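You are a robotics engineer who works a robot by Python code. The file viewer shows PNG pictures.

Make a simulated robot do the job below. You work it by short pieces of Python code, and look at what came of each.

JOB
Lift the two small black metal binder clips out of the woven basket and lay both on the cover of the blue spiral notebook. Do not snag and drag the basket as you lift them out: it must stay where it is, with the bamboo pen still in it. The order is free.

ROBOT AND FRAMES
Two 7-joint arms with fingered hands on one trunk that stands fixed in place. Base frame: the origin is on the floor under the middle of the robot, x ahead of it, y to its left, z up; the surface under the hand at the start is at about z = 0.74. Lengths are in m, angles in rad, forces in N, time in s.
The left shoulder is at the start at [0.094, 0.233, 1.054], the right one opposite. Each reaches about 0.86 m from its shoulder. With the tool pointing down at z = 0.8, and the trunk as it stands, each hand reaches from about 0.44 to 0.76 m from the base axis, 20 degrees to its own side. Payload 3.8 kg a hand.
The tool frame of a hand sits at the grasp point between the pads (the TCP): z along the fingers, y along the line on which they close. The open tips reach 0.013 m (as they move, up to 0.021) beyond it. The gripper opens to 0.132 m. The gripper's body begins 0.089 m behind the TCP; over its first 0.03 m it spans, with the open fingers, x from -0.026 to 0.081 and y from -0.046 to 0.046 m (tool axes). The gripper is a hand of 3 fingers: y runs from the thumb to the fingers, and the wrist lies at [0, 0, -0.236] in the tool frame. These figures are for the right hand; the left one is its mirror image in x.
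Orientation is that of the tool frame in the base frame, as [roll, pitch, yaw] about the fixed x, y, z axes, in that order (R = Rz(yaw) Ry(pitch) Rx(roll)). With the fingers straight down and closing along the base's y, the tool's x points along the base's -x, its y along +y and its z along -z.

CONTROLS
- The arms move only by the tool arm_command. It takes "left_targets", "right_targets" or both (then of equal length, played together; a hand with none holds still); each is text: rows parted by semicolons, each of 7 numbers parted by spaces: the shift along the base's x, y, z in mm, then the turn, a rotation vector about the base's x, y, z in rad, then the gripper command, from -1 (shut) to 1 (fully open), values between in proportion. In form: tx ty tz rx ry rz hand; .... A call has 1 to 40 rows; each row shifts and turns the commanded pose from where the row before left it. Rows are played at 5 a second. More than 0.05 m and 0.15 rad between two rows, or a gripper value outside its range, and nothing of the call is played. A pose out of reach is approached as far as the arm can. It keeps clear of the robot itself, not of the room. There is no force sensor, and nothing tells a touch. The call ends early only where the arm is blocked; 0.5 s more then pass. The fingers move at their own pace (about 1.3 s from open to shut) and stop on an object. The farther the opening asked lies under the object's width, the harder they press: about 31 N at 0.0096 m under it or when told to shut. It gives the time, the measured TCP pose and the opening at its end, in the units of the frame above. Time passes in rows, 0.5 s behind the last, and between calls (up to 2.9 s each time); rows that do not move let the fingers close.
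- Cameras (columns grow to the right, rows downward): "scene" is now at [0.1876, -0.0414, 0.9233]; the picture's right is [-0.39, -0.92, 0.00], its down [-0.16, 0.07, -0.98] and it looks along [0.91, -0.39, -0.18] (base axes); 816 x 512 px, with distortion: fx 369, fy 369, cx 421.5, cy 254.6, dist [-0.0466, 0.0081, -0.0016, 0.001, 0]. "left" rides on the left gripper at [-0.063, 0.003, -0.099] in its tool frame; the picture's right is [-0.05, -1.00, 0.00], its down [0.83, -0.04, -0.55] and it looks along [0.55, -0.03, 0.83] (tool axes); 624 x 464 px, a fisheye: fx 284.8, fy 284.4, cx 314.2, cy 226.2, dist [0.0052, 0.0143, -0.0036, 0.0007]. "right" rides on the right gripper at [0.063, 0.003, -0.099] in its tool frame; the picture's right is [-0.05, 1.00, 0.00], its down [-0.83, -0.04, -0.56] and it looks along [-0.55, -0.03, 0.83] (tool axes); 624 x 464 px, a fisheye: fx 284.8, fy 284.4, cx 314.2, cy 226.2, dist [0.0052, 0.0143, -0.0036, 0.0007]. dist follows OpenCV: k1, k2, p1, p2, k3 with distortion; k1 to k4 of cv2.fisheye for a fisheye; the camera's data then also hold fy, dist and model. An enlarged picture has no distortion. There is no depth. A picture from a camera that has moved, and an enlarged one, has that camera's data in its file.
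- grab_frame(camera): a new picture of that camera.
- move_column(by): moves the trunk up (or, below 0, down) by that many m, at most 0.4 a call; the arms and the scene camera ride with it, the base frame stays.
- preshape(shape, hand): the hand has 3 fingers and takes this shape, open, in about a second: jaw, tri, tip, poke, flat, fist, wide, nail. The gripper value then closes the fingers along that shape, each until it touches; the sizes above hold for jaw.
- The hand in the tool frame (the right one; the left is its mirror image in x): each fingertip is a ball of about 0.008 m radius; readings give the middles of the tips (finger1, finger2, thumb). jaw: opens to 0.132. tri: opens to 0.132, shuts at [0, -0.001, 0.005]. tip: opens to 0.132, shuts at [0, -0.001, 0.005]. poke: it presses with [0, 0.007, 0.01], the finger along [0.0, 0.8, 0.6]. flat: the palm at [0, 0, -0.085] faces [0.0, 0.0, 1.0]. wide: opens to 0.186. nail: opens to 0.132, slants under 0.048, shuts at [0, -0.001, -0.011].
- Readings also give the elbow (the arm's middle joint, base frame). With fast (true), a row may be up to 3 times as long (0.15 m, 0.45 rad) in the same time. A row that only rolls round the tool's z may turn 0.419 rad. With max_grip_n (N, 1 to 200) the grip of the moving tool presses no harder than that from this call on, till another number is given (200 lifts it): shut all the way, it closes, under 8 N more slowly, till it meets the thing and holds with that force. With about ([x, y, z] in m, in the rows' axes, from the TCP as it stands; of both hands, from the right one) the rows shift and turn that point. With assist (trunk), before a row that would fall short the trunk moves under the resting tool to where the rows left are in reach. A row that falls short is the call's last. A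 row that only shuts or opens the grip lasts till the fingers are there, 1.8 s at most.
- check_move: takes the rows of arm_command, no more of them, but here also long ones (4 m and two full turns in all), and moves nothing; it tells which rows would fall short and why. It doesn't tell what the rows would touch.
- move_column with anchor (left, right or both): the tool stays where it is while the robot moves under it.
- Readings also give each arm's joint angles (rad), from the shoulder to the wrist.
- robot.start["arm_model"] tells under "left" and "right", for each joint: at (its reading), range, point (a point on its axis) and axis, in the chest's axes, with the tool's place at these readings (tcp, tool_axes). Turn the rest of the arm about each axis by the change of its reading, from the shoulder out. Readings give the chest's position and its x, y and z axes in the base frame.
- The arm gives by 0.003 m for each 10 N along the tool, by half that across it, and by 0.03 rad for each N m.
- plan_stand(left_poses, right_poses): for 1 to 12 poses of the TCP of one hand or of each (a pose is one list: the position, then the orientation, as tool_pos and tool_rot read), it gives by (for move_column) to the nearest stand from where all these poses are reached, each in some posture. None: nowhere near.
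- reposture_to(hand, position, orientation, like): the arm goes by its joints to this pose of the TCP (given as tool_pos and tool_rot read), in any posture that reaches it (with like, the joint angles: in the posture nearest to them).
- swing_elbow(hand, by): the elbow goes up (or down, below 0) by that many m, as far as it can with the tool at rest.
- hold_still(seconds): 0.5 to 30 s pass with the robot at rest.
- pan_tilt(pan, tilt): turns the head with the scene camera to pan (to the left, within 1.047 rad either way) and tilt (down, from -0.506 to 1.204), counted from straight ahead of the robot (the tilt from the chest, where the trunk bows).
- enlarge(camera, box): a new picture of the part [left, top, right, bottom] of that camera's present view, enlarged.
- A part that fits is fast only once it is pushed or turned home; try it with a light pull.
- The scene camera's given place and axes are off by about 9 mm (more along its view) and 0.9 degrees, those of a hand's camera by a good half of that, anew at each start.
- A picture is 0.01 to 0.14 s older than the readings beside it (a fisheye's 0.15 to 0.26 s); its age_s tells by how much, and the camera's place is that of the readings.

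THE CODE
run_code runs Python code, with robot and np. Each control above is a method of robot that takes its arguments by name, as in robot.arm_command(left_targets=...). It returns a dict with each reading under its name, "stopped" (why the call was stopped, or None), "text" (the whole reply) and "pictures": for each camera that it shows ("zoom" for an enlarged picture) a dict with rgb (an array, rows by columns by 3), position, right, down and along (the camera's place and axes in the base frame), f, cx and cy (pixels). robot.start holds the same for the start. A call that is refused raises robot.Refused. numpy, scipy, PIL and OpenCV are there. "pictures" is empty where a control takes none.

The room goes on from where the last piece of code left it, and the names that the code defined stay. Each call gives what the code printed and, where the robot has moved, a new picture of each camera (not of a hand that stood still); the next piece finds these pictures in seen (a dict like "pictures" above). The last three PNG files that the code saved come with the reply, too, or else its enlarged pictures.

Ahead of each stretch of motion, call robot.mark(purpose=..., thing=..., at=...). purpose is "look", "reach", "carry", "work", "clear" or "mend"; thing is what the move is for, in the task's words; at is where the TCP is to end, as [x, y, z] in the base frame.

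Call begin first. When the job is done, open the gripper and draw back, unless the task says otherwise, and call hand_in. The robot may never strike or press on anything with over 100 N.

Request:
begin()

```text
The code runs in /workdir/runs/start0.
clock: 0.0
left_tool_pos: [0.3673, -0.0526, 0.935]
left_tool_rot: [-3.14, -0.001, -3.14]
left_width: 0.1321
left_shape: jaw
left_fingertips: [[-0.0118, 0.0743, 0.0052], [0.0119, 0.0745, 0.0043], [-0.0003, -0.0751, 0.0038]]
left_joint angles: [2.351, 0.648, -1.271, 1.888, -1.236, 1.59, 0.208]
left_elbow: [0.4014, 0.2445, 1.156]
right_tool_pos: [0.3505, -0.392, 1.0162]
right_tool_rot: [-3.141, 0.0, 3.142]
right_width: 0.1319
right_shape: jaw
right_fingertips: [[0.012, 0.0734, 0.0047], [-0.0121, 0.074, 0.005], [0.0004, -0.0743, 0.0038]]
right_joint angles: [0.264, 1.82, 0.878, 1.988, -1.091, 2.011, 2.3]
right_elbow: [0.1359, -0.5496, 1.115]
trunk travel left (down, up): [-0.343, 0.139]
chest position: [0.0484, 0.0006, 1.0412]
chest axes: [[0.8693, 0.0, -0.4943], [0.0, 1.0, 0.0], [0.4943, 0.0, 0.8693]]
head pan, tilt: [-0.403, 0.178]
at 0 s; pictures: scene, right, left
```

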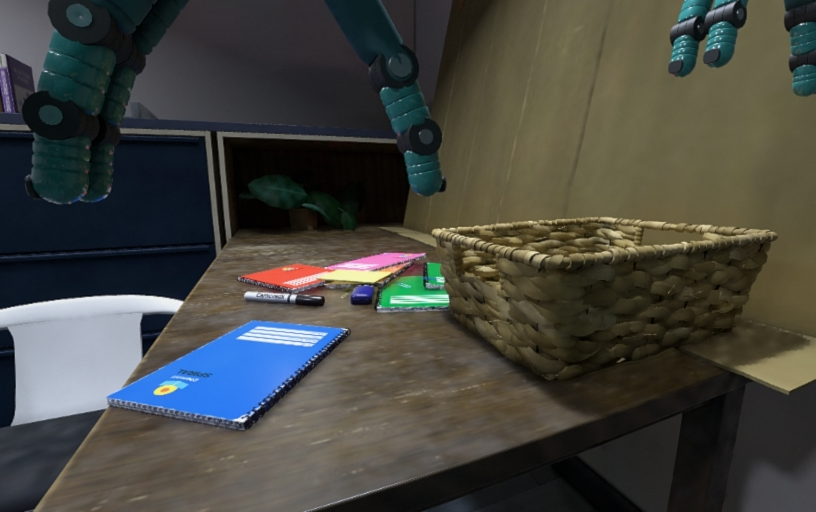

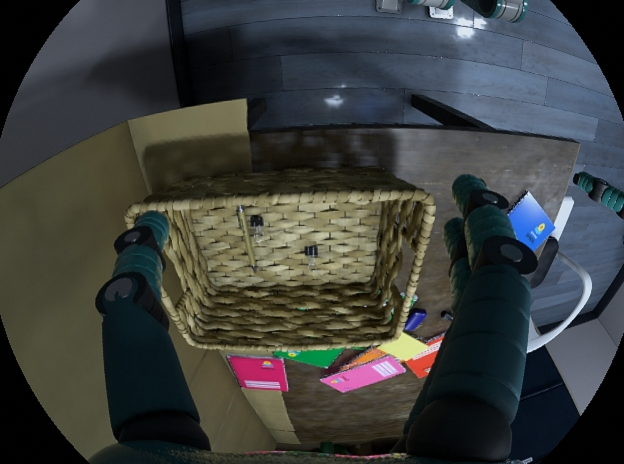

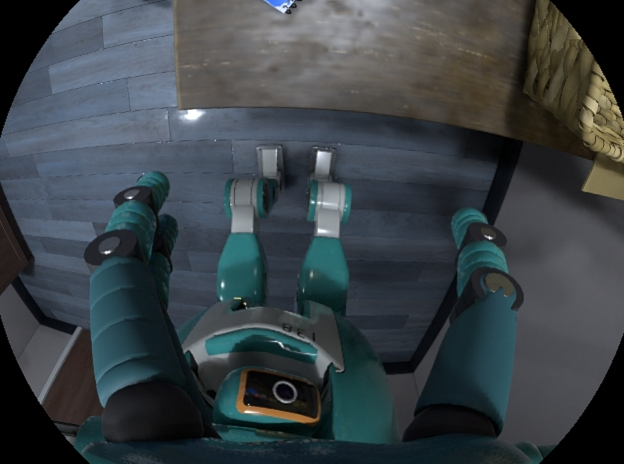

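```python
import numpy as np, cv2
from PIL import Image
s=robot.start
print(s.keys())
for k,p in s['pictures'].items():
    print(k,{a:(b if a!='rgb' else b.shape) for a,b in p.items()})
print(s['arm_model'])
z=robot.enlarge(camera='right',box=[190,170,370,310])
print({a:(b if a!='rgb' else b.shape) for a,b in z['pictures']['zoom'].items()})
```

```text
dict_keys(['stopped', 'text', 'clock', 'left_tool_pos', 'left_tool_rot', 'left_width', 'left_shape', 'left_fingertips', 'left_joint angles', 'left_elbow', 'right_tool_pos', 'right_tool_rot', 'right_width', 'right_shape', 'right_fingertips', 'right_joint angles', 'right_elbow', 'trunk travel left (down, up)', 'chest position', 'chest axes', 'head pan, tilt', 'pictures', 'arm_model'])
scene {'position': array([ 0.1876, -0.0414,  0.9233]), 'right': array([-0.3919, -0.92  ,  0.    ]), 'down': array([-0.1624,  0.0692, -0.9843]), 'along': array([ 0.9056, -0.3857, -0.1765]), 'f': 369.0, 'cx': 421.5, 'cy': 254.6, 'fy': 369.0, 'dist': array([-0.0466,  0.0081, -0.0016,  0.001 ,  0.    ]), 'model': 'radial', 'age_s': 0.034, 'rgb': (512, 816, 3)}
right {'position': array([ 0.2892, -0.3879,  1.1153]), 'right': array([ 5.130e-02,  9.987e-01, -6.000e-04]), 'down': array([ 0.831 , -0.0424,  0.5547]), 'along': array([ 0.5539, -0.029 , -0.8321]), 'f': 284.8, 'cx': 314.2, 'cy': 226.2, 'fy': 284.4, 'dist': array([ 0.0052,  0.0143, -0.0036,  0.0007]), 'model': 'fisheye', 'age_s': 0.195, 'rgb': (464, 624, 3)}
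left {'position': array([ 0.4314, -0.0492,  1.0354]), 'right': array([ 5.420e-02, -9.985e-01, -2.000e-04]), 'down': array([-0.8312, -0.0452,  0.5542]), 'along': array([-0.5533, -0.03  , -0.8324]), 'f': 284.8, 'cx': 314.2, 'cy': 226.2, 'fy': 284.4, 'dist': array([ 0.0052,  0.0143, -0.0036,  0.0007]), 'model': 'fisheye', 'age_s': 0.21, 'rgb': (464, 624, 3)}
{'left': {'at': [2.35096, 0.64699, -1.27112, 1.88862, -1.23622, 1.59034, 0.20735], 'range': [[-1.15192, 2.96706], [-0.40143, 2.56563], [-2.56563, 2.56563], [0.03491, 2.51327], [-2.86234, 2.86234], [-2.00713, 2.00713], [-3.00197, 3.00197]], 'point': [[0.02, 0.1739, 0.0], [0.0345, 0.2326, 0.0332], [0.0992, 0.2451, 0.104], [0.2507, 0.2451, 0.2739], [0.2519, 0.1464, 0.2879], [0.2141, -0.0517, 0.2711], [0.2413, -0.0517, 0.2233]], 'axis': [[0.0, -0.9553, -0.2955], [-0.7034, -0.2101, 0.6791], [-0.6685, -0.1293, -0.7324], [0.7434, -0.0855, -0.6634], [0.1869, 0.9789, 0.0833], [0.8508, -0.2036, 0.4845], [-0.4948, 0.0005, 0.869]], 'slides': [False, False, False, False, False, False, False], 'tcp': [0.331, -0.0518, 0.0657], 'tool_axes': [[-0.869, -0.0022, -0.4948], [-0.0017, 1.0, -0.0015], [0.4948, -0.0005, -0.869]]}, 'right': {'at': [0.2632, 1.8202, 0.87773, 1.9881, -1.09135, 2.00992, 2.30122], 'range': [[-1.15192, 2.96706], [-0.40143, 2.56563], [-2.56563, 2.56563], [0.03491, 2.51327], [-2.86234, 2.86234], [-2.00713, 2.00713], [-3.00197, 3.00197]], 'point': [[0.02, -0.1739, 0.0], [0.0253, -0.2427, 0.0007], [0.0266, -0.3364, 0.0247], [0.0419, -0.5481, 0.1068], [0.083, -0.514, 0.191], [0.1591, -0.3918, 0.3332], [0.1863, -0.3918, 0.2854]], 'axis': [[0.0, -0.9553, 0.2955], [-0.9655, -0.0769, -0.2486], [0.0132, -0.9686, 0.2485], [-0.9088, 0.092, 0.4069], [0.3758, 0.6039, 0.7029], [-0.5799, 0.7449, -0.3299], [0.4944, -0.0001, -0.8692]],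 'slides': [False, False, False, False, False, False, False], 'tcp': [0.276, -0.3919, 0.1278], 'tool_axes': [[-0.8692, 0.0, -0.4944], [0.0, 1.0, -0.0001], [0.4944, -0.0001, -0.8692]]}}
{'position': array([ 0.2892, -0.3879,  1.1153]), 'right': array([ 5.130e-02,  9.987e-01, -6.000e-04]), 'down': array([ 0.831 , -0.0424,  0.5547]), 'along': array([ 0.5539, -0.029 , -0.8321]), 'f': 912.3, 'cx': 437.5, 'cy': 261.3, 'age_s': 0.195, 'rgb': (624, 624, 3)}
at 0 s; pictures: 002_zoom.png
```

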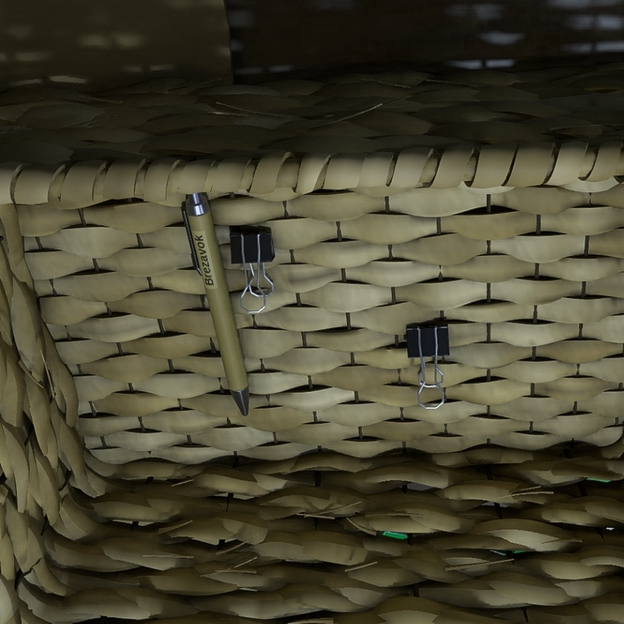

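```python
from scipy.spatial.transform import Rotation as Rot
np.set_printoptions(precision=4,suppress=True)
def ray(p,u,v):
    m=p.get('model')
    K=np.array([[p['f'],0,p['cx']],[0,p.get('fy',p['f']),p['cy']],[0,0,1]],float)
    pt=np.array([[[u,v]]],float)
    if m=='fisheye': x,y=cv2.fisheye.undistortPoints(pt,K,np.array(p['dist'],float)).ravel()
    elif m=='radial': x,y=cv2.undistortPoints(pt,K,np.array(p['dist'],float)).ravel()
    else: x,y=(u-p['cx'])/p['f'],(v-p['cy'])/p['f']
    d=x*np.array(p['right'])+y*np.array(p['down'])+np.array(p['along'])
    return np.array(p['position']),d/np.linalg.norm(d)
def onz(p,u,v,z):
    o,d=ray(p,u,v); return o+d*(z-o[2])/d[2]
def proj(p,P):
    P=np.atleast_2d(np.array(P,float))-np.array(p['position'])
    C=np.c_[P@np.array(p['right']),P@np.array(p['down']),P@np.array(p['along'])]
    K=np.array([[p['f'],0,p['cx']],[0,p.get('fy',p['f']),p['cy']],[0,0,1]],float)
    m=p.get('model')
    if m=='fisheye': return cv2.fisheye.projectPoints(C.reshape(-1,1,3),np.zeros(3),np.zeros(3),K,np.array(p['dist'],float))[0].reshape(-1,2)
    if m=='radial': return cv2.projectPoints(C,np.zeros(3),np.zeros(3),K,np.array(p['dist'],float))[0].reshape(-1,2)
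    return np.c_[C[:,0]/C[:,2]*p['f']+p['cx'],C[:,1]/C[:,2]*p['f']+p['cy']]
def tri(*obs):
    A=np.zeros((3,3));b=np.zeros(3);R=[]
    for p,u,v in obs:
        o,d=ray(p,u,v);M=np.eye(3)-np.outer(d,d);A+=M;b+=M@o;R.append((o,M))
    X=np.linalg.solve(A,b)
    return X,[round(float(np.linalg.norm(M@(X-o))),4) for o,M in R]
def zoom(cam,box):
    return robot.enlarge(camera=cam,box=box)['pictures']['zoom']
Z0=z['pictures']['zoom']
S0=s['pictures']['scene'];R0=s['pictures']['right'];L0=s['pictures']['left']
Z1=zoom('right',[232,200,284,252])
Z2=zoom('right',[286,231,338,283])
Z3=zoom('scene',[420,180,800,400])
for n,(u,v) in dict(A=(252,245),B=(428,341),pen1=(196,196),pen2=(246,414)).items():
    print(n,onz(Z0,u,v,0.755))
```

```text
A [ 0.5154 -0.4869  0.755 ]
B [ 0.577  -0.4077  0.755 ]
pen1 [ 0.488  -0.5079  0.755 ]
pen2 [ 0.6218 -0.5077  0.755 ]
at 0 s; pictures: 003_zoom.png, 004_zoom.png, 005_zoom.png
```

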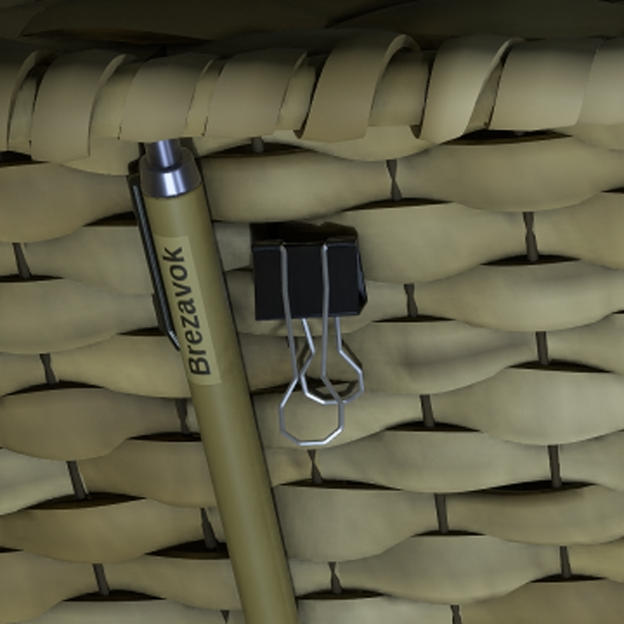

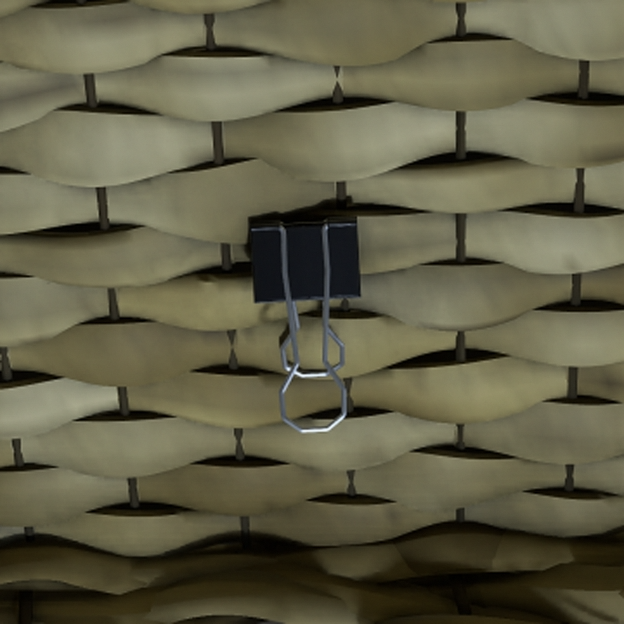

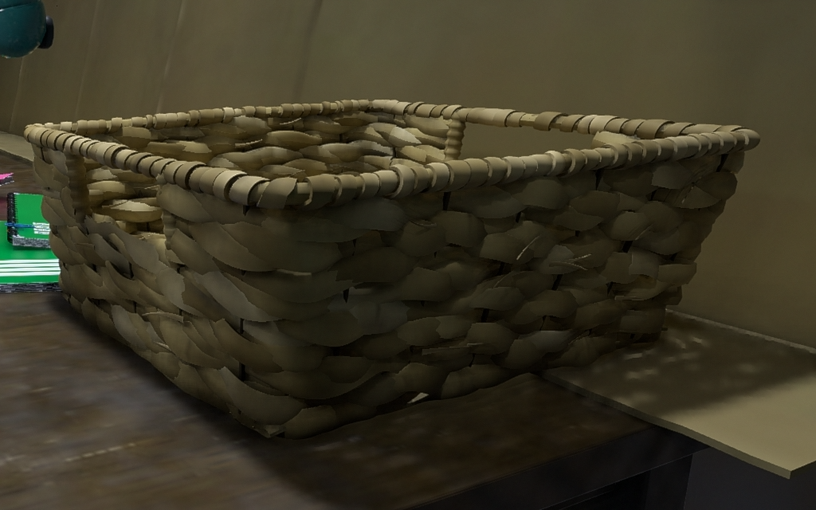

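```python
for n,(a,b) in dict(nearL=((553,262),(429,198)),nearR=((773,236),(131,212)),farL=((436,233),(397,341)),farR=((603,220),(192,343))).items():
    print(n,tri((S0,*a),(R0,*b)))
for n,uv in dict(a=(108,401),b=(245,425),c=(349,329),d=(251,321)).items():
    print(n,onz(S0,*uv,0.747),onz(S0,*uv,0.75))
print('basket bottom corner',onz(S0,549,380,0.74),onz(S0,735,332,0.74),onz(S0,450,312,0.74))
print('table corner', tri((L0,178,108),(R0,579,143)))
print('nb corner', tri((L0,290,13),(S0,245,427)),tri((R0,528,191),(S0,245,427)),tri((L0,290,13),(R0,528,191)))
Z4=zoom('scene',[90,290,370,450])
Z5=zoom('right',[470,160,590,280])
Image.fromarray(R0['rgb']).resize((1248,928),Image.LANCZOS).save('r0.png')
```

```text
nearL (array([ 0.431 , -0.2711,  0.8594]), [0.0015, 0.0015])
nearR (array([ 0.4207, -0.6091,  0.8682]), [0.0022, 0.0022])
farL (array([ 0.6875, -0.2753,  0.8606]), [0.0041, 0.0041])
farR (array([ 0.6828, -0.6187,  0.8671]), [0.0014, 0.0014])
a [0.5449 0.0967 0.747 ] [0.5388 0.0944 0.75  ]
b [ 0.4678 -0.0146  0.747 ] [ 0.463  -0.0151  0.75  ]
c [ 0.633  -0.1305  0.747 ] [ 0.6255 -0.129   0.75  ]
d [ 0.7118 -0.0128  0.747 ] [ 0.7029 -0.0133  0.75  ]
basket bottom corner [ 0.4413 -0.2845  0.74  ] [ 0.4345 -0.5931  0.74  ] [ 0.6598 -0.2892  0.74  ]
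table corner (array([0.3828, 0.0991, 0.7315]), [0.0029, 0.0029])
nb corner (array([ 0.4774, -0.0185,  0.739 ]), [0.005, 0.005]) (array([ 0.4857, -0.0125,  0.7344]), [0.0004, 0.0004]) (array([ 0.4776, -0.0249,  0.7479]), [0.0015, 0.0015])
at 0 s; pictures: r0.png
```

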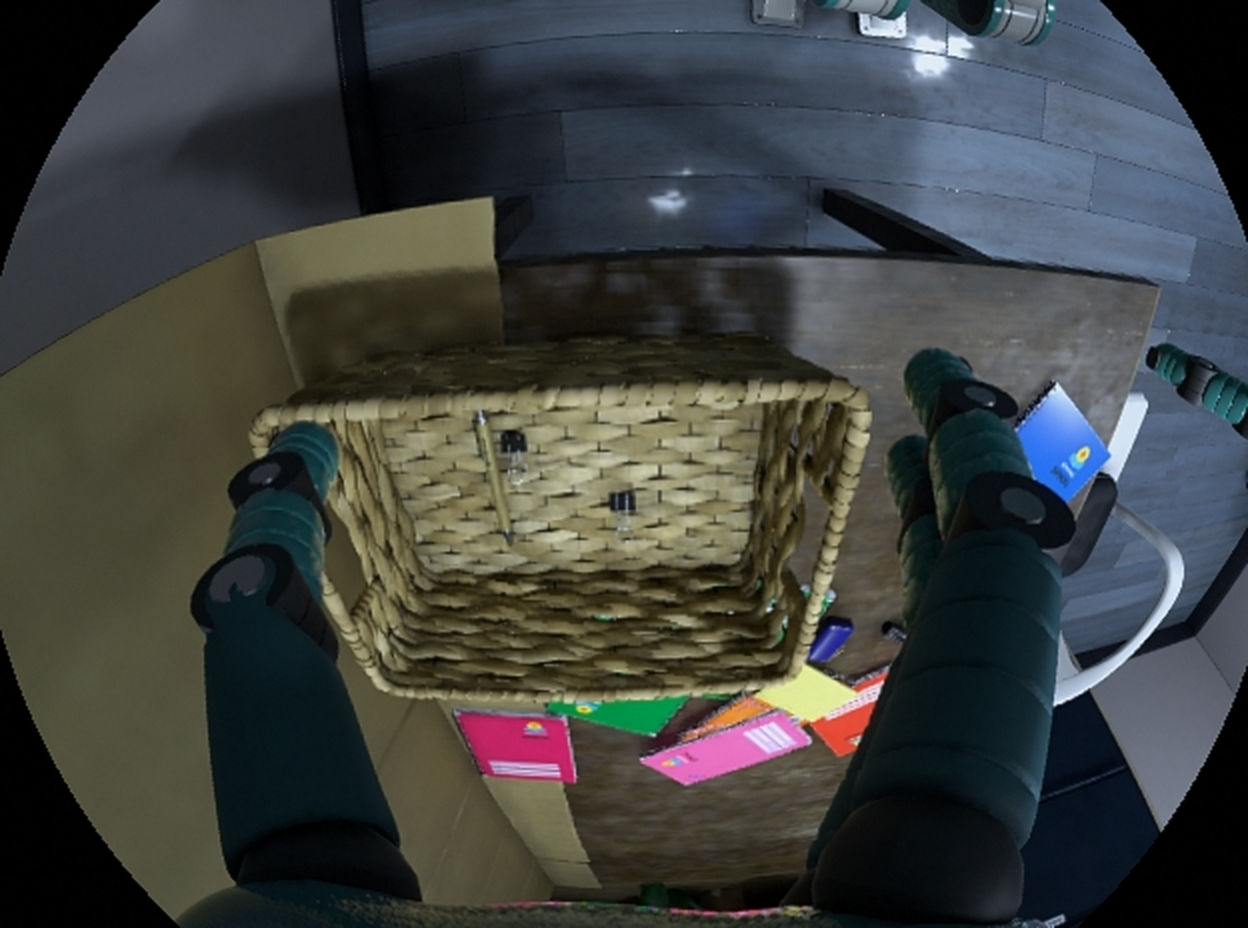

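```python
for z_ in (0.75,0.76):
    print('z',z_)
    for n,uv in dict(m1=(253,243),m2=(358,240),s1=(256,320),s2=(360,316),s2low=(367,298),up=(311,444),low=(335,403),penL=(178,300),penR=(228,290),penL2=(222,500),penR2=(271,490)).items():
        print(' A',n,onz(Z1,*uv,z_))
    for n,uv in dict(m1=(250,226),m2=(357,222),s1=(254,301),s2=(361,296),up=(313,431),low=(313,376)).items():
        print(' B',n,onz(Z2,*uv,z_))
def rows_txt(rows): return '; '.join(' '.join(f'{x:.4f}' for x in r) for r in rows)
cur=np.array(s['right_tool_pos'])
def chk(pts,rots=None):
    p=cur.copy();rows=[]
    for i,q in enumerate(pts):
        d=(np.array(q)-p)*1000;p=np.array(q)
        rows.append([*d,*(rots[i] if rots else (0,0,0)),-0.5])
    r=robot.check_move(right_targets=rows_txt(rows));print(r['text'])
chk([(0.577,-0.408,0.88),(0.577,-0.408,0.76),(0.577,-0.408,0.92),(0.6,-0.2,0.92),(0.6,-0.04,0.82),(0.6,-0.04,0.75),(0.6,-0.04,0.85),(0.55,-0.25,0.92),(0.535,-0.487,0.92),(0.535,-0.487,0.76)])
```

```text
z 0.75
 A m1 [ 0.5117 -0.4975  0.75  ]
 A m2 [ 0.512 -0.478  0.75 ]
 A s1 [ 0.5287 -0.4999  0.75  ]
 A s2 [ 0.5288 -0.4802  0.75  ]
 A s2low [ 0.5248 -0.4783  0.75  ]
 A up [ 0.5583 -0.4943  0.75  ]
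 A low [ 0.5487 -0.4881  0.75  ]
 A penL [ 0.5235 -0.5138  0.75  ]
 A penR [ 0.5217 -0.504   0.75  ]
 A penL2 [ 0.5712 -0.5143  0.75  ]
 A penR2 [ 0.5692 -0.5041  0.75  ]
 B m1 [ 0.572  -0.4186  0.75  ]
 B m2 [ 0.5721 -0.3973  0.75  ]
 B s1 [ 0.5912 -0.4191  0.75  ]
 B s2 [ 0.591  -0.3974  0.75  ]
 B up [ 0.6273 -0.4091  0.75  ]
 B low [ 0.6119 -0.4083  0.75  ]
z 0.76
 A m1 [ 0.5056 -0.4945  0.76  ]
 A m2 [ 0.5059 -0.4755  0.76  ]
 A s1 [ 0.5221 -0.4969  0.76  ]
 A s2 [ 0.5222 -0.4777  0.76  ]
 A s2low [ 0.5184 -0.4758  0.76  ]
 A up [ 0.5509 -0.4914  0.76  ]
 A low [ 0.5416 -0.4853  0.76  ]
 A penL [ 0.517  -0.5103  0.76  ]
 A penR [ 0.5153 -0.5008  0.76  ]
 A penL2 [ 0.5635 -0.5109  0.76  ]
 A penR2 [ 0.5615 -0.501   0.76  ]
 B m1 [ 0.5643 -0.4177  0.76  ]
 B m2 [ 0.5643 -0.3971  0.76  ]
 B s1 [ 0.583  -0.4182  0.76  ]
 B s2 [ 0.5828 -0.3971  0.76  ]
 B up [ 0.618  -0.4085  0.76  ]
 B low [ 0.6031 -0.4077  0.76  ]
right hand would fall short: row 4, 5, 6, 7, 8 (row 4: joint 2 at its end (1 is at the shoulder); short by 0.11 m and 0.0 rad; another posture of the arm reaches the last pose; with assist the robot looks for a place from which the rows are in reach)
right fingertips at the last pose, as now bent (base frame): [[0.523, -0.413, 0.756], [0.547, -0.413, 0.756], [0.536, -0.562, 0.757]]
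at 0 s; pictures: scene
```

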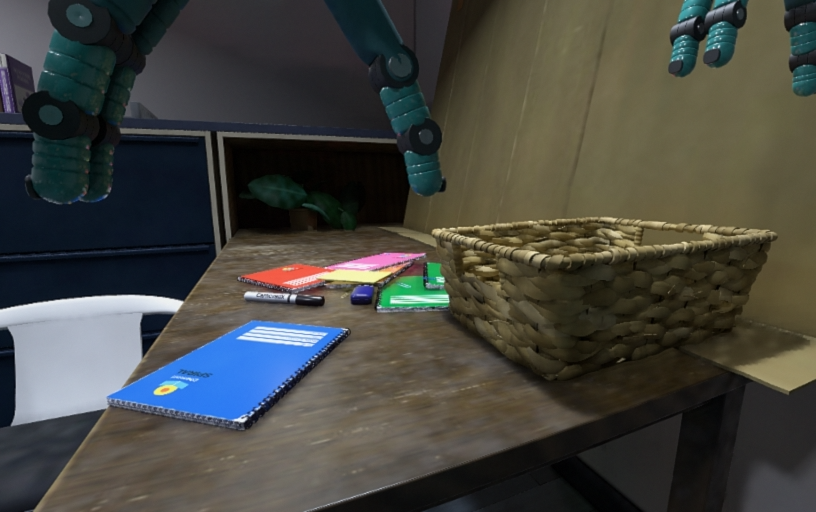

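```python
from scipy.optimize import least_squares
AM=s['arm_model']
def chest(r): return np.array(r['chest position']),np.array(r['chest axes']).T
def fk(q,side='right',ch=None):
    m=AM[side];c,A=ch or chest(s)
    R=np.eye(3);t=np.zeros(3);pts=[]
    for i in range(7):
        p=np.array(m['point'][i]);a=np.array(m['axis'][i]);a=a/np.linalg.norm(a)
        pts.append(c+A@(R@p+t))
        Ri=Rot.from_rotvec(a*(q[i]-m['at'][i])).as_matrix()
        t=R@(p-Ri@p)+t;R=R@Ri
    return c+A@(R@np.array(m['tcp'])+t),A@R@np.array(m['tool_axes']).T,np.array(pts)
p,Rm,pts=fk(s['right_joint angles']);print(p,Rm,pts)
def Rtool(yaw=0,lean=(0,0,0)):
    return Rot.from_rotvec(lean).as_matrix()@Rot.from_euler('z',yaw).as_matrix()@np.diag([-1.,1,-1])
def ik(P,Rt,q0,side='right',ch=None,w=0.003):
    lo,hi=np.array(AM[side]['range']).T
    q0=np.clip(q0,lo+1e-3,hi-1e-3)
    def f(q):
        p,Rm,_=fk(q,side,ch)
        return np.r_[p-P,0.3*Rot.from_matrix(Rm@Rt.T).as_rotvec(),w*(q-q0)]
    r=least_squares(f,q0,bounds=(lo,hi))
    return r.x,np.linalg.norm(r.fun[:3]),np.linalg.norm(r.fun[3:6])/0.3
q=np.array(s['right_joint angles'])
way=[(0.3505,-0.392,1.0162),(0.577,-0.408,0.88),(0.577,-0.408,0.76),(0.577,-0.408,0.90),(0.6,-0.2,0.90),(0.6,-0.04,0.82),(0.6,-0.04,0.75)]
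for a,b in zip(way[:-1],way[1:]):
    for t in np.linspace(0,1,5)[1:]:
        P=np.array(a)*(1-t)+np.array(b)*t
        q,e,er=ik(P,Rtool(),q)
    print(b,q,round(e,4),round(er,4),fk(q)[2][3])
```

```text
[ 0.3513 -0.3914  1.0161] [[-1.     -0.0015  0.0001]
 [-0.0015  1.     -0.0002]
 [-0.0001 -0.0002 -1.    ]] [[ 0.0658 -0.1733  1.0313]
 [ 0.0708 -0.2421  1.0293]
 [ 0.0837 -0.3358  1.0495]
 [ 0.1376 -0.5475  1.1133]
 [ 0.2149 -0.5134  1.1663]
 [ 0.3512 -0.3912  1.2524]
 [ 0.3513 -0.3912  1.1974]]
(0.577, -0.408, 0.88) [-0.5696  2.5071  0.7758  1.164  -0.8799  1.3104  1.7202] 0.0 0.0001 [ 0.2843 -0.4289  1.1747]
(0.577, -0.408, 0.76) [-0.8329  2.5656  0.7947  1.1715 -0.8723  1.0504  1.7162] 0.0 0.0 [ 0.3088 -0.4243  1.1278]
(0.577, -0.408, 0.9) [-0.5476  2.501   0.8031  1.1428 -0.8936  1.3659  1.7206] 0.0 0.0 [ 0.2817 -0.4292  1.1787]
(0.6, -0.2, 0.9) [-0.8956  2.5656  1.5707  1.4495 -1.2879  1.445   2.3107] 0.0378 0.0987 [ 0.3121 -0.4162  1.1348]
(0.6, -0.04, 0.82) [-1.0005  2.5656  1.5707  1.7647 -1.4098  1.1128  2.6078] 0.1175 0.2792 [ 0.3148 -0.4215  1.1138]
(0.6, -0.04, 0.75) [-1.1379  2.5656  1.5707  1.7893 -1.5246  1.0139  2.6252] 0.1297 0.2906 [ 0.3149 -0.4289  1.0861]
at 0 s; pictures: none, as the robot has not moved
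```

```python
rng=np.random.default_rng(0)
lo,hi=np.array(AM['right']['range']).T
def sols(P,Rt,n=60,ch=None):
    out=[]
    for i in range(n):
        q0=lo+(hi-lo)*rng.random(7)
        q,e,er=ik(np.array(P),Rt,q0,ch=ch,w=0.001)
        if e<0.001 and er<0.005: out.append(q)
    out.sort(key=lambda q:(q[1]>1.27,q[5]>0,fk(q)[2][3][2]))
    return out
for P in [(0.577,-0.408,0.88),(0.6,-0.04,0.75)]:
    print(P)
    for q in sols(P,Rtool(),40): print('  ',np.round(q,2),np.round(fk(q)[2][3],3),round(min((q-lo).min(),(hi-q).min()),2))
for uv in [(128,120),(150,195),(246,99),(250,165),(222,352),(278,446)]:
    print(uv,onz(R0,*uv,0.742))
for uv in [(405,225),(786,393),(680,348),(815,344),(740,320)]:
    print(uv,onz(S0,*uv,0.742))
```

```text
(0.577, -0.408, 0.88)
   [ 1.45  1.21 -0.39  1.35  1.28 -2.01 -1.23] [ 0.31  -0.473  0.998] 0.0
   [ 1.45  1.21 -0.39  1.35  1.28 -2.01 -1.23] [ 0.31  -0.473  0.998] 0.0
   [ 2.34  0.2   1.91  1.37 -1.77 -1.56 -2.63] [ 0.405 -0.163  1.114] 0.38
   [ 2.71  0.51  2.57  1.36 -2.48 -1.1  -2.34] [ 0.366 -0.23   1.232] 0.0
   [ 1.45  1.21 -0.39  1.35 -1.86  2.01  1.91] [ 0.31  -0.473  0.998] 0.0
   [ 1.45  1.21 -0.39  1.35 -1.86  2.01  1.91] [ 0.31  -0.473  0.998] 0.0
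   [ 1.45  1.21 -0.39  1.35 -1.86  2.01  1.91] [ 0.31  -0.473  0.998] 0.0
   [1.94 0.18 1.32 1.38 1.88 2.01 0.54] [ 0.412 -0.188  0.999] 0.0
   [2.41 0.23 2.02 1.37 1.27 1.47 0.54] [ 0.401 -0.167  1.137] 0.53
   [2.48 0.27 2.13 1.37 1.17 1.39 0.57] [ 0.396 -0.174  1.157] 0.44
   [ 1.77  1.43 -1.04  1.37  1.64 -1.7  -1.19] [ 0.292 -0.489  1.075] 0.3
   [-1.05  2.41  1.61  1.15  1.81 -1.56 -1.3 ] [ 0.283 -0.46   1.114] 0.1
   [-0.72  2.45  1.06  1.16 -1.05  1.4   1.78] [ 0.282 -0.444  1.153] 0.12
   [-0.7   2.45  1.03  1.16 -1.03  1.39  1.77] [ 0.283 -0.443  1.156] 0.11
   [-0.66  2.47  0.95  1.16 -0.99  1.36  1.76] [ 0.283 -0.439  1.162] 0.1
   [-0.62  2.49  0.87  1.16 -0.94  1.34  1.74] [ 0.284 -0.434  1.168] 0.08
   [-0.48  2.57  0.59  1.17 -0.74  1.25  1.66] [ 0.287 -0.414  1.189] 0.0
   [-0.48  2.57  0.59  1.17 -0.74  1.25  1.66] [ 0.287 -0.414  1.189] 0.0
   [ 2.71  1.3  -2.57  1.36 -0.86  1.19  1.74] [ 0.294 -0.433  1.21 ] 0.0
   [ 2.71  1.3  -2.57  1.36 -0.86  1.19  1.74] [ 0.294 -0.433  1.21 ] 0.0
(0.6, -0.04, 0.75)
   [ 1.53  0.25 -0.37  1.19  0.59 -2.01 -0.87] [ 0.376 -0.208  0.883] 0.0
   [ 1.58 -0.3   0.58  1.2  -0.59 -2.01 -1.54] [ 0.321 -0.066  0.883] 0.0
   [ 1.53  0.26 -0.38  1.19  0.61 -2.   -0.86] [ 0.376 -0.21   0.884] 0.0
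   [ 1.57  0.34 -0.52  1.19  0.77 -1.94 -0.78] [ 0.385 -0.228  0.898] 0.06
   [ 1.57  0.36 -0.55  1.2   0.81 -1.93 -0.76] [ 0.387 -0.232  0.902] 0.08
   [ 2.43 -0.4   2.32  1.2  -1.77 -1.28 -1.83] [0.315 0.004 1.067] 0.0
   [ 2.21  0.62 -1.87  1.21  1.95 -1.17 -0.62] [ 0.416 -0.25   1.093] 0.69
   [ 1.58 -0.3   0.58  1.2   2.55  2.01  1.61] [ 0.321 -0.066  0.883] 0.0
   [ 1.58 -0.3   0.58  1.2   2.55  2.01  1.61] [ 0.321 -0.066  0.883] 0.0
   [ 1.58 -0.3   0.58  1.2   2.55  2.01  1.61] [ 0.321 -0.066  0.883] 0.0
   [ 1.58 -0.3   0.58  1.2   2.55  2.01  1.61] [ 0.321 -0.066  0.883] 0.0
   [ 1.68 -0.4   0.84  1.2   2.31  1.92  1.49] [ 0.312 -0.038  0.905] 0.0
   [ 1.68 -0.4   0.84  1.2   2.31  1.92  1.49] [ 0.312 -0.038  0.905] 0.0
   [ 1.68 -0.4   0.84  1.2   2.31  1.92  1.49] [ 0.312 -0.038  0.905] 0.0
   [ 1.62  0.43 -0.68  1.2  -2.19  1.86  2.44] [ 0.394 -0.246  0.919] 0.15
   [ 1.75  0.55 -0.98  1.2  -1.91  1.68  2.53] [ 0.407 -0.267  0.962] 0.32
   [ 1.81  0.58 -1.11  1.21 -1.81  1.61  2.55] [ 0.411 -0.271  0.981] 0.4
   [ 1.84  0.6  -1.16  1.21 -1.76  1.58  2.56] [ 0.412 -0.273  0.99 ] 0.43
   [ 2.06  0.64 -1.59  1.21 -1.43  1.33  2.57] [ 0.417 -0.267  1.054] 0.44
   [ 2.42 -0.4   2.3   1.2   1.39  1.29  1.31] [0.315 0.005 1.065] 0.0
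   [ 2.42 -0.4   2.3   1.2   1.39  1.29  1.31] [0.315 0.005 1.065] 0.0
   [ 2.42 -0.4   2.3   1.2   1.39  1.29  1.31] [0.315 0.005 1.065] 0.0
   [ 2.44  0.48 -2.34  1.2  -0.71  0.93  2.33] [ 0.403 -0.199  1.146] 0.23
   [ 2.44  0.48 -2.35  1.2  -0.69  0.93  2.32] [ 0.403 -0.197  1.147] 0.21
   [ 2.48  0.44 -2.44  1.2  -0.58  0.89  2.26] [ 0.399 -0.185  1.153] 0.13
(128, 120) [ 0.334  -0.6675  0.742 ]
(150, 195) [ 0.4624 -0.6671  0.742 ]
(246, 99) [ 0.3347 -0.4791  0.742 ]
(250, 165) [ 0.4288 -0.4864  0.742 ]
(222, 352) [ 0.9187 -0.6606  0.742 ]
(278, 446) [ 2.0096 -0.68    0.742 ]
(405, 225) [ 1.9277 -0.6921  0.742 ]
(786, 393) [ 0.3279 -0.4613  0.742 ]
(680, 348) [ 0.4316 -0.4719  0.742 ]
(815, 344) [ 0.3681 -0.6315  0.742 ]
(740, 320) [ 0.4543 -0.6452  0.742 ]
at 0 s; pictures: none, as the robot has not moved
```

```python
q0=np.array(s['right_joint angles'])
H=np.array([0.572,-0.408,0.90])
for seed in ([1.9,1.4,-1.3,1.37,-1.4,1.6,1.9],[2.1,1.4,-1.6,1.37,-1.3,1.5,1.9],[1.8,1.4,-1.0,1.37,-1.5,1.7,1.9]):
    q1,e,er=ik(H,Rtool(),np.array(seed));print('goal',q1,e,er,fk(q1)[2][3])
    for t in np.linspace(0,1,6):
        p,Rm,pts=fk(q0*(1-t)+q1*t);print('   ',p,Rm[:,2],pts[3])
    q=q1
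    way=[H,(0.577,-0.408,0.755),(0.577,-0.408,0.90),(0.6,-0.2,0.90),(0.6,-0.04,0.82),(0.6,-0.04,0.75),(0.6,-0.04,0.82),(0.56,-0.22,0.90),(0.535,-0.487,0.9),(0.535,-0.487,0.76)]
    for a,b in zip(way[:-1],way[1:]):
        for t in np.linspace(0,1,5)[1:]:
            P=np.array(a)*(1-t)+np.array(b)*t
            q,e,er=ik(P,Rtool(),q)
        print(b,np.round(q,2),round(e,4),round(er,4),fk(q)[2][3])
```

```text
goal [ 1.957   1.4766 -1.2768  1.3842 -1.401   1.6579  1.9448] 3.7992818850489018e-06 6.915167375827718e-06 [ 0.2857 -0.4889  1.1055]
    [ 0.3513 -0.3914  1.0161] [ 0.0001 -0.0002 -1.    ] [ 0.1376 -0.5475  1.1133]
    [ 0.3936 -0.4042  0.9873] [ 0.0001  0.1199 -0.9928] [ 0.1535 -0.5503  1.0881]
    [ 0.4397 -0.4063  0.9536] [-0.0085  0.1955 -0.9806] [ 0.1822 -0.5458  1.0696]
    [ 0.4864 -0.4001  0.922 ] [-0.0228  0.207  -0.9781] [ 0.2189 -0.5332  1.0643]
    [ 0.5309 -0.396   0.9007] [-0.0267  0.1424 -0.9894] [ 0.2562 -0.5135  1.0761]
    [ 0.572 -0.408  0.9  ] [-0. -0. -1.] [ 0.2857 -0.4889  1.1055]
(0.577, -0.408, 0.755) [ 1.72  1.4  -1.35  1.39 -1.46  1.35  1.95] 0.0 0.0 [ 0.2959 -0.4884  1.0545]
(0.577, -0.408, 0.9) [ 1.96  1.46 -1.28  1.36 -1.41  1.66  1.93] 0.0 0.0 [ 0.29   -0.4859  1.1047]
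(0.6, -0.2, 0.9) [ 2.08  1.08 -1.29  1.4  -1.42  1.67  2.37] 0.0 0.0 [ 0.3728 -0.3914  1.1021]
(0.6, -0.04, 0.82) [ 2.06  0.67 -1.35  1.23 -1.51  1.55  2.58] 0.0 0.0 [ 0.4162 -0.2758  1.0619]
(0.6, -0.04, 0.75) [ 1.96  0.64 -1.4   1.21 -1.58  1.44  2.57] 0.0 0.0 [ 0.4163 -0.2726  1.0255]
(0.6, -0.04, 0.82) [ 2.06  0.67 -1.35  1.23 -1.51  1.55  2.58] 0.0 0.0 [ 0.4162 -0.2758  1.0619]
(0.56, -0.22, 0.9) [ 2.05  1.21 -1.27  1.61 -1.39  1.66  2.44] 0.0 0.0 [ 0.3476 -0.4282  1.1051]
(0.535, -0.487, 0.9) [ 1.9   1.65 -1.29  1.38 -1.37  1.63  1.77] 0.0 0.0 [ 0.2384 -0.5168  1.1117]
(0.535, -0.487, 0.76) [ 1.67  1.59 -1.39  1.42 -1.39  1.29  1.78] 0.0 0.0 [ 0.2477 -0.5186  1.0733]
goal [ 2.162   1.4897 -1.5804  1.3862 -1.3037  1.5629  1.9239] 4.293157598307727e-06 5.819898818641087e-06 [ 0.2828 -0.4841  1.1309]
    [ 0.3513 -0.3914  1.0161] [ 0.0001 -0.0002 -1.    ] [ 0.1376 -0.5475  1.1133]
    [ 0.395  -0.3976  0.9829] [-0.0145  0.1391 -0.9902] [ 0.156  -0.5496  1.0886]
    [ 0.4426 -0.3927  0.9464] [-0.0332  0.2254 -0.9737] [ 0.1876 -0.5438  1.0727]
    [ 0.4896 -0.3823  0.914 ] [-0.0505  0.2357 -0.9705] [ 0.2257 -0.5294  1.0729]
    [ 0.5331 -0.3816  0.8945] [-0.0462  0.1595 -0.9861] [ 0.2607 -0.5083  1.0927]
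    [ 0.572 -0.408  0.9  ] [-0. -0. -1.] [ 0.2828 -0.4841  1.1309]
(0.577, -0.408, 0.755) [ 1.92  1.41 -1.65  1.39 -1.35  1.24  1.93] 0.0 0.0 [ 0.3014 -0.4811  1.0817]
(0.577, -0.408, 0.9) [ 2.16  1.47 -1.58  1.36 -1.3   1.57  1.91] 0.0 0.0 [ 0.287  -0.4811  1.1302]
(0.6, -0.2, 0.9) [ 2.24  1.09 -1.56  1.4  -1.28  1.54  2.34] 0.0 0.0 [ 0.3666 -0.3869  1.1368]
(0.6, -0.04, 0.82) [ 2.18  0.69 -1.59  1.23 -1.34  1.41  2.56] 0.0 0.0 [ 0.4136 -0.2703  1.0964]
(0.6, -0.04, 0.75) [ 2.08  0.64 -1.63  1.21 -1.4   1.31  2.56] 0.0 0.0 [ 0.4175 -0.2653  1.0594]
(0.6, -0.04, 0.82) [ 2.18  0.69 -1.59  1.23 -1.34  1.41  2.56] 0.0 0.0 [ 0.4136 -0.2703  1.0964]
(0.56, -0.22, 0.9) [ 2.24  1.23 -1.56  1.61 -1.28  1.52  2.41] 0.0 0.0 [ 0.3406 -0.4231  1.1418]
(0.535, -0.487, 0.9) [ 2.14  1.66 -1.6   1.39 -1.3   1.56  1.75] 0.0 0.0 [ 0.2371 -0.5126  1.1303]
(0.535, -0.487, 0.76) [ 1.9   1.59 -1.7   1.42 -1.3   1.21  1.76] 0.0 0.0 [ 0.2535 -0.5124  1.094 ]
goal [ 1.7894  1.4413 -1.0158  1.3793 -1.4941  1.7483  1.9557] 2.900765872608354e-06 6.882260146369558e-06 [ 0.2898 -0.4904  1.0815]
    [ 0.3513 -0.3914  1.0161] [ 0.0001 -0.0002 -1.    ] [ 0.1376 -0.5475  1.1133]
    [ 0.3924 -0.4102  0.9906] [ 0.013   0.1062 -0.9942] [ 0.1514 -0.5511  1.0863]
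    [ 0.4371 -0.4178  0.9588] [ 0.0118  0.1742 -0.9846] [ 0.1784 -0.5475  1.0645]
    [ 0.4834 -0.4145  0.9274] [-0.0015  0.1864 -0.9824] [ 0.2148 -0.5357  1.0541]
    [ 0.5289 -0.4074  0.9048] [-0.0123  0.13   -0.9914] [ 0.2543 -0.5161  1.0593]
    [ 0.572 -0.408  0.9  ] [-0. -0. -1.] [ 0.2898 -0.4904  1.0815]
(0.577, -0.408, 0.755) [ 1.55  1.37 -1.09  1.38 -1.57  1.45  1.96] 0.0 0.0 [ 0.2922 -0.4914  1.0281]
(0.577, -0.408, 0.9) [ 1.8   1.43 -1.02  1.35 -1.5   1.75  1.94] 0.0 0.0 [ 0.294  -0.4872  1.0808]
(0.6, -0.2, 0.9) [ 1.95  1.03 -1.07  1.39 -1.55  1.79  2.38] 0.0 0.0 [ 0.3781 -0.3897  1.0715]
(0.6, -0.04, 0.82) [ 1.96  0.64 -1.16  1.23 -1.66  1.66  2.58] 0.0 0.0 [ 0.4163 -0.2747  1.032 ]
(0.6, -0.04, 0.75) [ 1.86  0.61 -1.21  1.21 -1.72  1.55  2.56] 0.0 0.0 [ 0.4131 -0.2732  0.9963]
(0.6, -0.04, 0.82) [ 1.96  0.64 -1.16  1.23 -1.66  1.66  2.58] 0.0 0.0 [ 0.4163 -0.2747  1.032 ]
(0.56, -0.22, 0.9) [ 1.9   1.16 -1.03  1.6  -1.5   1.78  2.46] 0.0 0.0 [ 0.3541 -0.4269  1.0716]
(0.535, -0.487, 0.9) [ 1.7   1.62 -1.01  1.38 -1.44  1.7   1.78] 0.0 0.0 [ 0.2408 -0.5193  1.0929]
(0.535, -0.487, 0.76) [ 1.46  1.56 -1.09  1.41 -1.47  1.37  1.79] 0.0 0.0 [ 0.2433 -0.5227  1.0519]
at 0 s; pictures: none, as the robot has not moved
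```

```python
H=np.array([0.566,-0.409,0.915])
q1,e,er=ik(H,Rtool(),np.array([2.0,1.4,-1.35,1.37,-1.4,1.6,1.9]));print(q1)
robot.mark(purpose='reach',thing='binder clip in the middle of the basket',at=[0.577,-0.408,0.755])
r=robot.preshape(shape='nail',hand='right')
r=robot.reposture_to(hand='right',position=H.tolist(),orientation=[np.pi,0,np.pi],like=q1.tolist())
print(r['text'])
```

```text
[ 2.0279  1.5    -1.3386  1.3988 -1.3706  1.6675  1.9455]
clock: 5.2
left_tool_pos: [0.3675, -0.0527, 0.9352]
left_tool_rot: [-3.138, -0.001, -3.14]
left_width: 0.1321
left_shape: jaw
left_fingertips: [[-0.0118, 0.0743, 0.0052], [0.0119, 0.0745, 0.0043], [-0.0003, -0.0751, 0.0038]]
left_joint angles: [2.358, 0.648, -1.264, 1.887, -1.232, 1.599, 0.208]
left_elbow: [0.4015, 0.2442, 1.1551]
right_tool_pos: [0.5656, -0.41, 0.9156]
right_tool_rot: [3.138, 0.001, -3.141]
right_width: 0.1319
right_shape: nail
right_fingertips: [[0.012, 0.0734, 0.0047], [-0.0121, 0.074, 0.005], [0.0004, -0.0743, 0.0038]]
right_joint angles: [2.004, 1.499, -1.29, 1.398, -1.382, 1.684, 1.948]
right_elbow: [0.281, -0.4915, 1.1116]
trunk travel left (down, up): [-0.343, 0.139]
chest position: [0.0492, 0.0011, 1.0391]
chest axes: [[0.867, 0.0, -0.4983], [0.0, 1.0, 0.0], [0.4983, 0.0, 0.867]]
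head pan, tilt: [-0.403, 0.178]
at 5 s; pictures: scene, right
```

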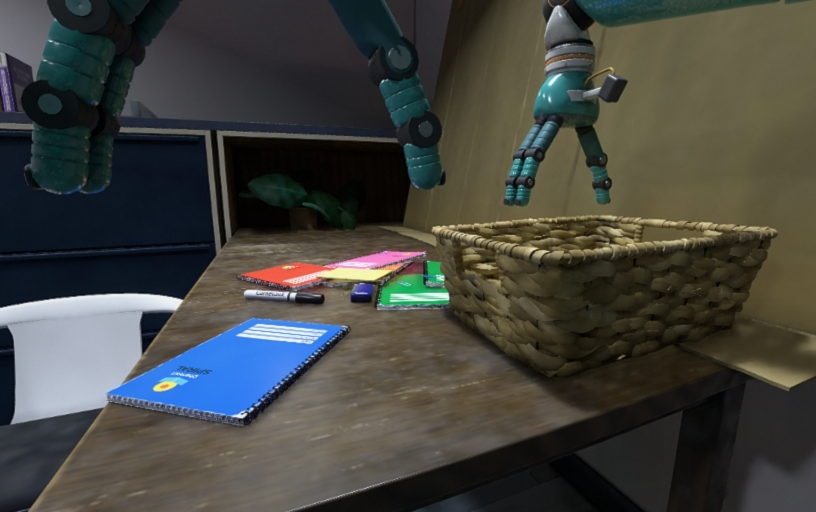

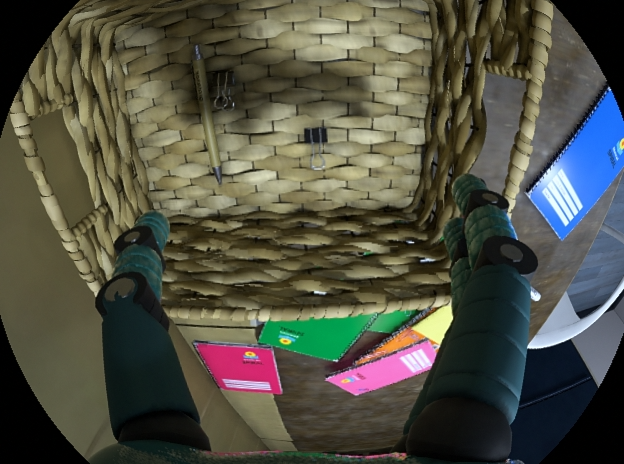

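```python
R1=seen['right'];S1=seen['scene']
print({a:b for a,b in R1.items() if a!='rgb'})
ZB=zoom('right',[286,118,346,178])
ZA=zoom('right',[188,56,254,122])
ZP=zoom('right',[130,35,290,195])
```

```text
{'position': array([ 0.5028, -0.4063,  1.0147]), 'right': array([0.052 , 0.9987, 0.0036]), 'down': array([ 0.8298, -0.0451,  0.5563]), 'along': array([ 0.5557, -0.0259, -0.831 ]), 'f': 284.8, 'cx': 314.2, 'cy': 226.2, 'fy': 284.4, 'dist': array([ 0.0052,  0.0143, -0.0036,  0.0007]), 'model': 'fisheye', 'age_s': 0.193}
at 5 s; pictures: 013_zoom.png, 014_zoom.png, 015_zoom.png
```

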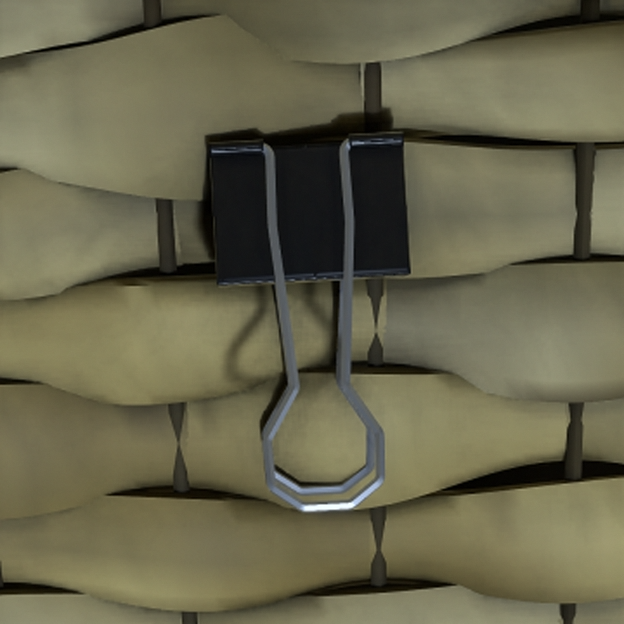

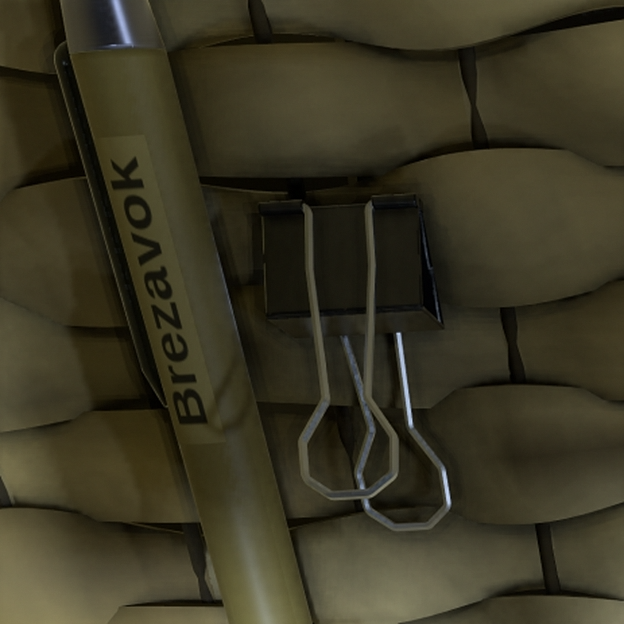

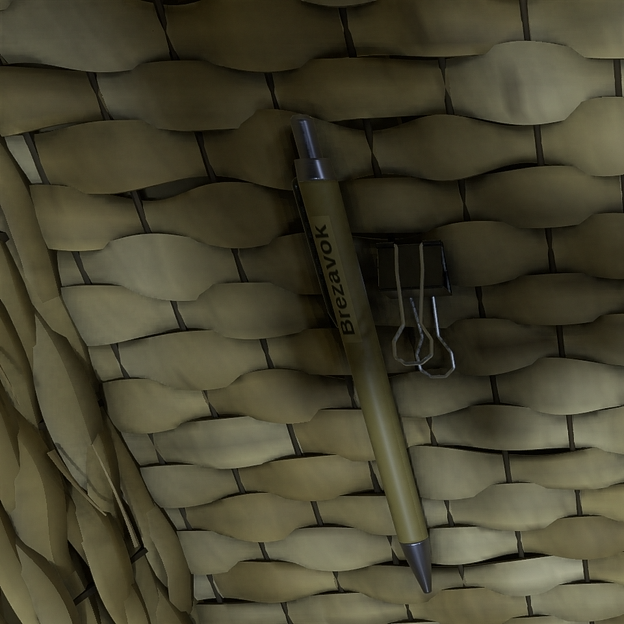

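```python
for n,(a,b) in dict(m1=((250,226),(210,146)),m2=((357,222),(403,137)),s1=((254,301),(218,285)),s2=((361,296),(410,277)),up=((313,431),(326,508)),low=((313,376),(323,490)),floor1=((341,203),(373,132)),floor2=((351,483),(378,538))).items():
    print('B',n,*tri((Z2,*a),(ZB,*b)))
for n,(a,b) in dict(m1=((253,243),(260,206)),m2=((358,240),(417,200)),s1=((256,320),(266,316)),s2=((360,316),(424,309)),s2low=((367,298),(443,325)),up=((311,444),(346,495)),low=((335,403),(411,526))).items():
    print('A',n,*tri((Z1,*a),(ZA,*b)))
print('pen tip',*tri((Z0,246,415),(ZP,427,592)))
print('pen collar',*tri((Z1,173,196),(ZP,316,179)))
print('pen B',*tri((Z1,203,372),(ZP,349,333)))
```

```text
B m1 [ 0.5674 -0.418   0.7559] [0.0, 0.0]
B m2 [ 0.5676 -0.3972  0.7558] [0.0, 0.0]
B s1 [ 0.5802 -0.4179  0.7633] [0.0001, 0.0001]
B s2 [ 0.5807 -0.397   0.7625] [0.0, 0.0]
B up [ 0.5996 -0.4073  0.78  ] [0.0001, 0.0001]
B low [ 0.6076 -0.4078  0.7549] [0.0002, 0.0002]
B floor1 [ 0.5689 -0.4003  0.7478] [0.0001, 0.0001]
B floor2 [ 0.5954 -0.401   0.7987] [0.0011, 0.0011]
A m1 [ 0.5071 -0.4955  0.7576] [0.0003, 0.0003]
A m2 [ 0.5075 -0.4765  0.7575] [0.0003, 0.0003]
A s1 [ 0.5181 -0.4951  0.7662] [0.0001, 0.0001]
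A s2 [ 0.5184 -0.4762  0.7659] [0.0, 0.0]
A s2low [ 0.5209 -0.4769  0.7562] [0.0001, 0.0001]
A up [ 0.5361 -0.4858  0.7801] [0.0002, 0.0002]
A low [ 0.5436 -0.4861  0.7572] [0.0, 0.0]
pen tip [ 0.6155 -0.5056  0.7627] [0.0003, 0.0003]
pen collar [ 0.4912 -0.5047  0.7667] [0.0, 0.0]
pen B [ 0.5288 -0.5069  0.7666] [0.0003, 0.0003]
at 5 s; pictures: none, as the robot has not moved
```

```python
from scipy.interpolate import CubicSpline, PchipInterpolator
from scipy.spatial.transform import Slerp
def g_of(w): return float(np.clip(2*w/0.132-1,-1,1))
def Rm_of(r): return Rot.from_euler('xyz',r['right_tool_rot']).as_matrix()
state=dict(p=H.copy(),R=Rtool(),g=1.0,r=r)
def plan(pts,R1=None,g=None,n=None,v=0.035,gfrac=(0,1),rfrac=(0,1)):
    P=np.vstack([state['p']]+[np.array(p,float) for p in pts])
    d=np.r_[0,np.cumsum(np.linalg.norm(np.diff(P,axis=0),axis=1)+1e-9)]
    cs=PchipInterpolator(d,P)
    u=np.linspace(0,d[-1],400);Q=cs(u);L=np.r_[0,np.cumsum(np.linalg.norm(np.diff(Q,axis=0),axis=1))]
    R1=state['R'] if R1 is None else R1
    rv=Rot.from_matrix(R1@state['R'].T).as_rotvec()
    if n is None: n=int(max(2,np.ceil(L[-1]/v)+1,np.ceil(np.linalg.norm(rv)/(rfrac[1]-rfrac[0])/0.09)))
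    w=np.minimum(1,np.minimum(np.arange(n)+0.7,n-np.arange(n)-0.4)/2.0);t=np.r_[0,np.cumsum(w)]/w.sum()
    X=cs(np.interp(t*L[-1],L,u)) if L[-1]>1e-6 else np.tile(P[0],(n+1,1))
    fr=np.clip((t-rfrac[0])/(rfrac[1]-rfrac[0]),0,1);fg=np.clip((t-gfrac[0])/(gfrac[1]-gfrac[0]),0,1)
    g=state['g'] if g is None else g
    rows=[[*((X[i+1]-X[i])*1000),*(rv*(fr[i+1]-fr[i])),state['g']+(g-state['g'])*fg[i+1]] for i in range(n)]
    return rows,P[-1],R1,g
def show(r):
    print('stopped',r['stopped'],'t',r['clock'],'pos',r['right_tool_pos'],'rot',r['right_tool_rot'],'w',r['right_width'],'tips',r['right_fingertips'],'q',r['right_joint angles'])
def play(rows,**kw):
    r=robot.arm_command(right_targets=rows_txt(rows),**kw)
    A=np.array(rows)
    state['p']=state['p']+A[:,:3].sum(0)/1000
    for x in A: state['R']=Rot.from_rotvec(x[3:6]).as_matrix()@state['R']
    state['g']=A[-1,6];state['r']=r;show(r);print('cmd',state['p'])
    if r['stopped']: print(r['text'])
    return r
def go(pts,kw={},**k):
    rows,*_=plan(pts,**k);return play(rows,**kw)
r=go([(0.574,-0.4075,0.79)],g=g_of(0.033),n=7,gfrac=(0,0.6))
```

```text
stopped None t 7.0 pos [0.5742, -0.4077, 0.79] rot [3.138, 0.001, -3.141] w 0.0452 tips [[0.0119, 0.0264, -0.0113], [-0.0119, 0.0259, -0.0105], [-0.001, -0.0302, -0.0109]] q [1.768, 1.433, -1.344, 1.414, -1.44, 1.401, 1.957]
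cmd [ 0.574  -0.4075  0.79  ]
at 7 s; pictures: scene, right
```

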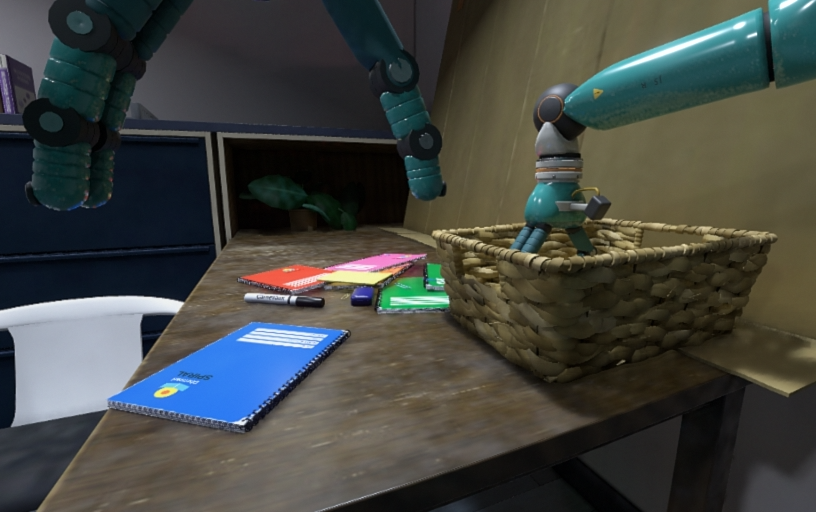

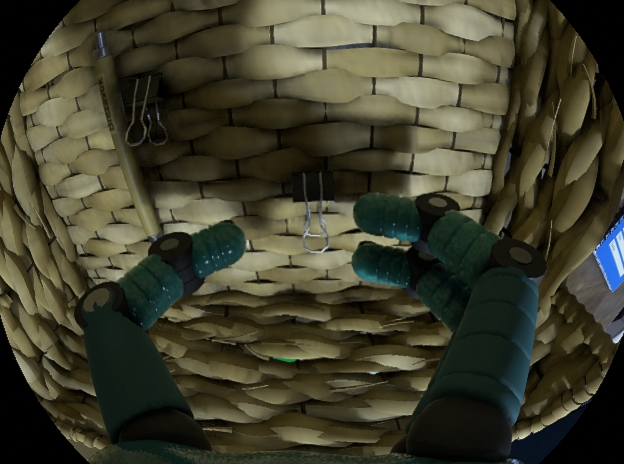

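```python
r=robot.grab_frame(camera='right');print(r['text'])
R2=r['pictures']['right']
ZT=zoom('right',[190,120,450,380])
ZB2=zoom('right',[270,165,360,255])
ZA2=zoom('right',[85,55,195,165])
```

```text
taken
at 7 s; pictures: 019_zoom.png, 020_zoom.png, 021_zoom.png
```

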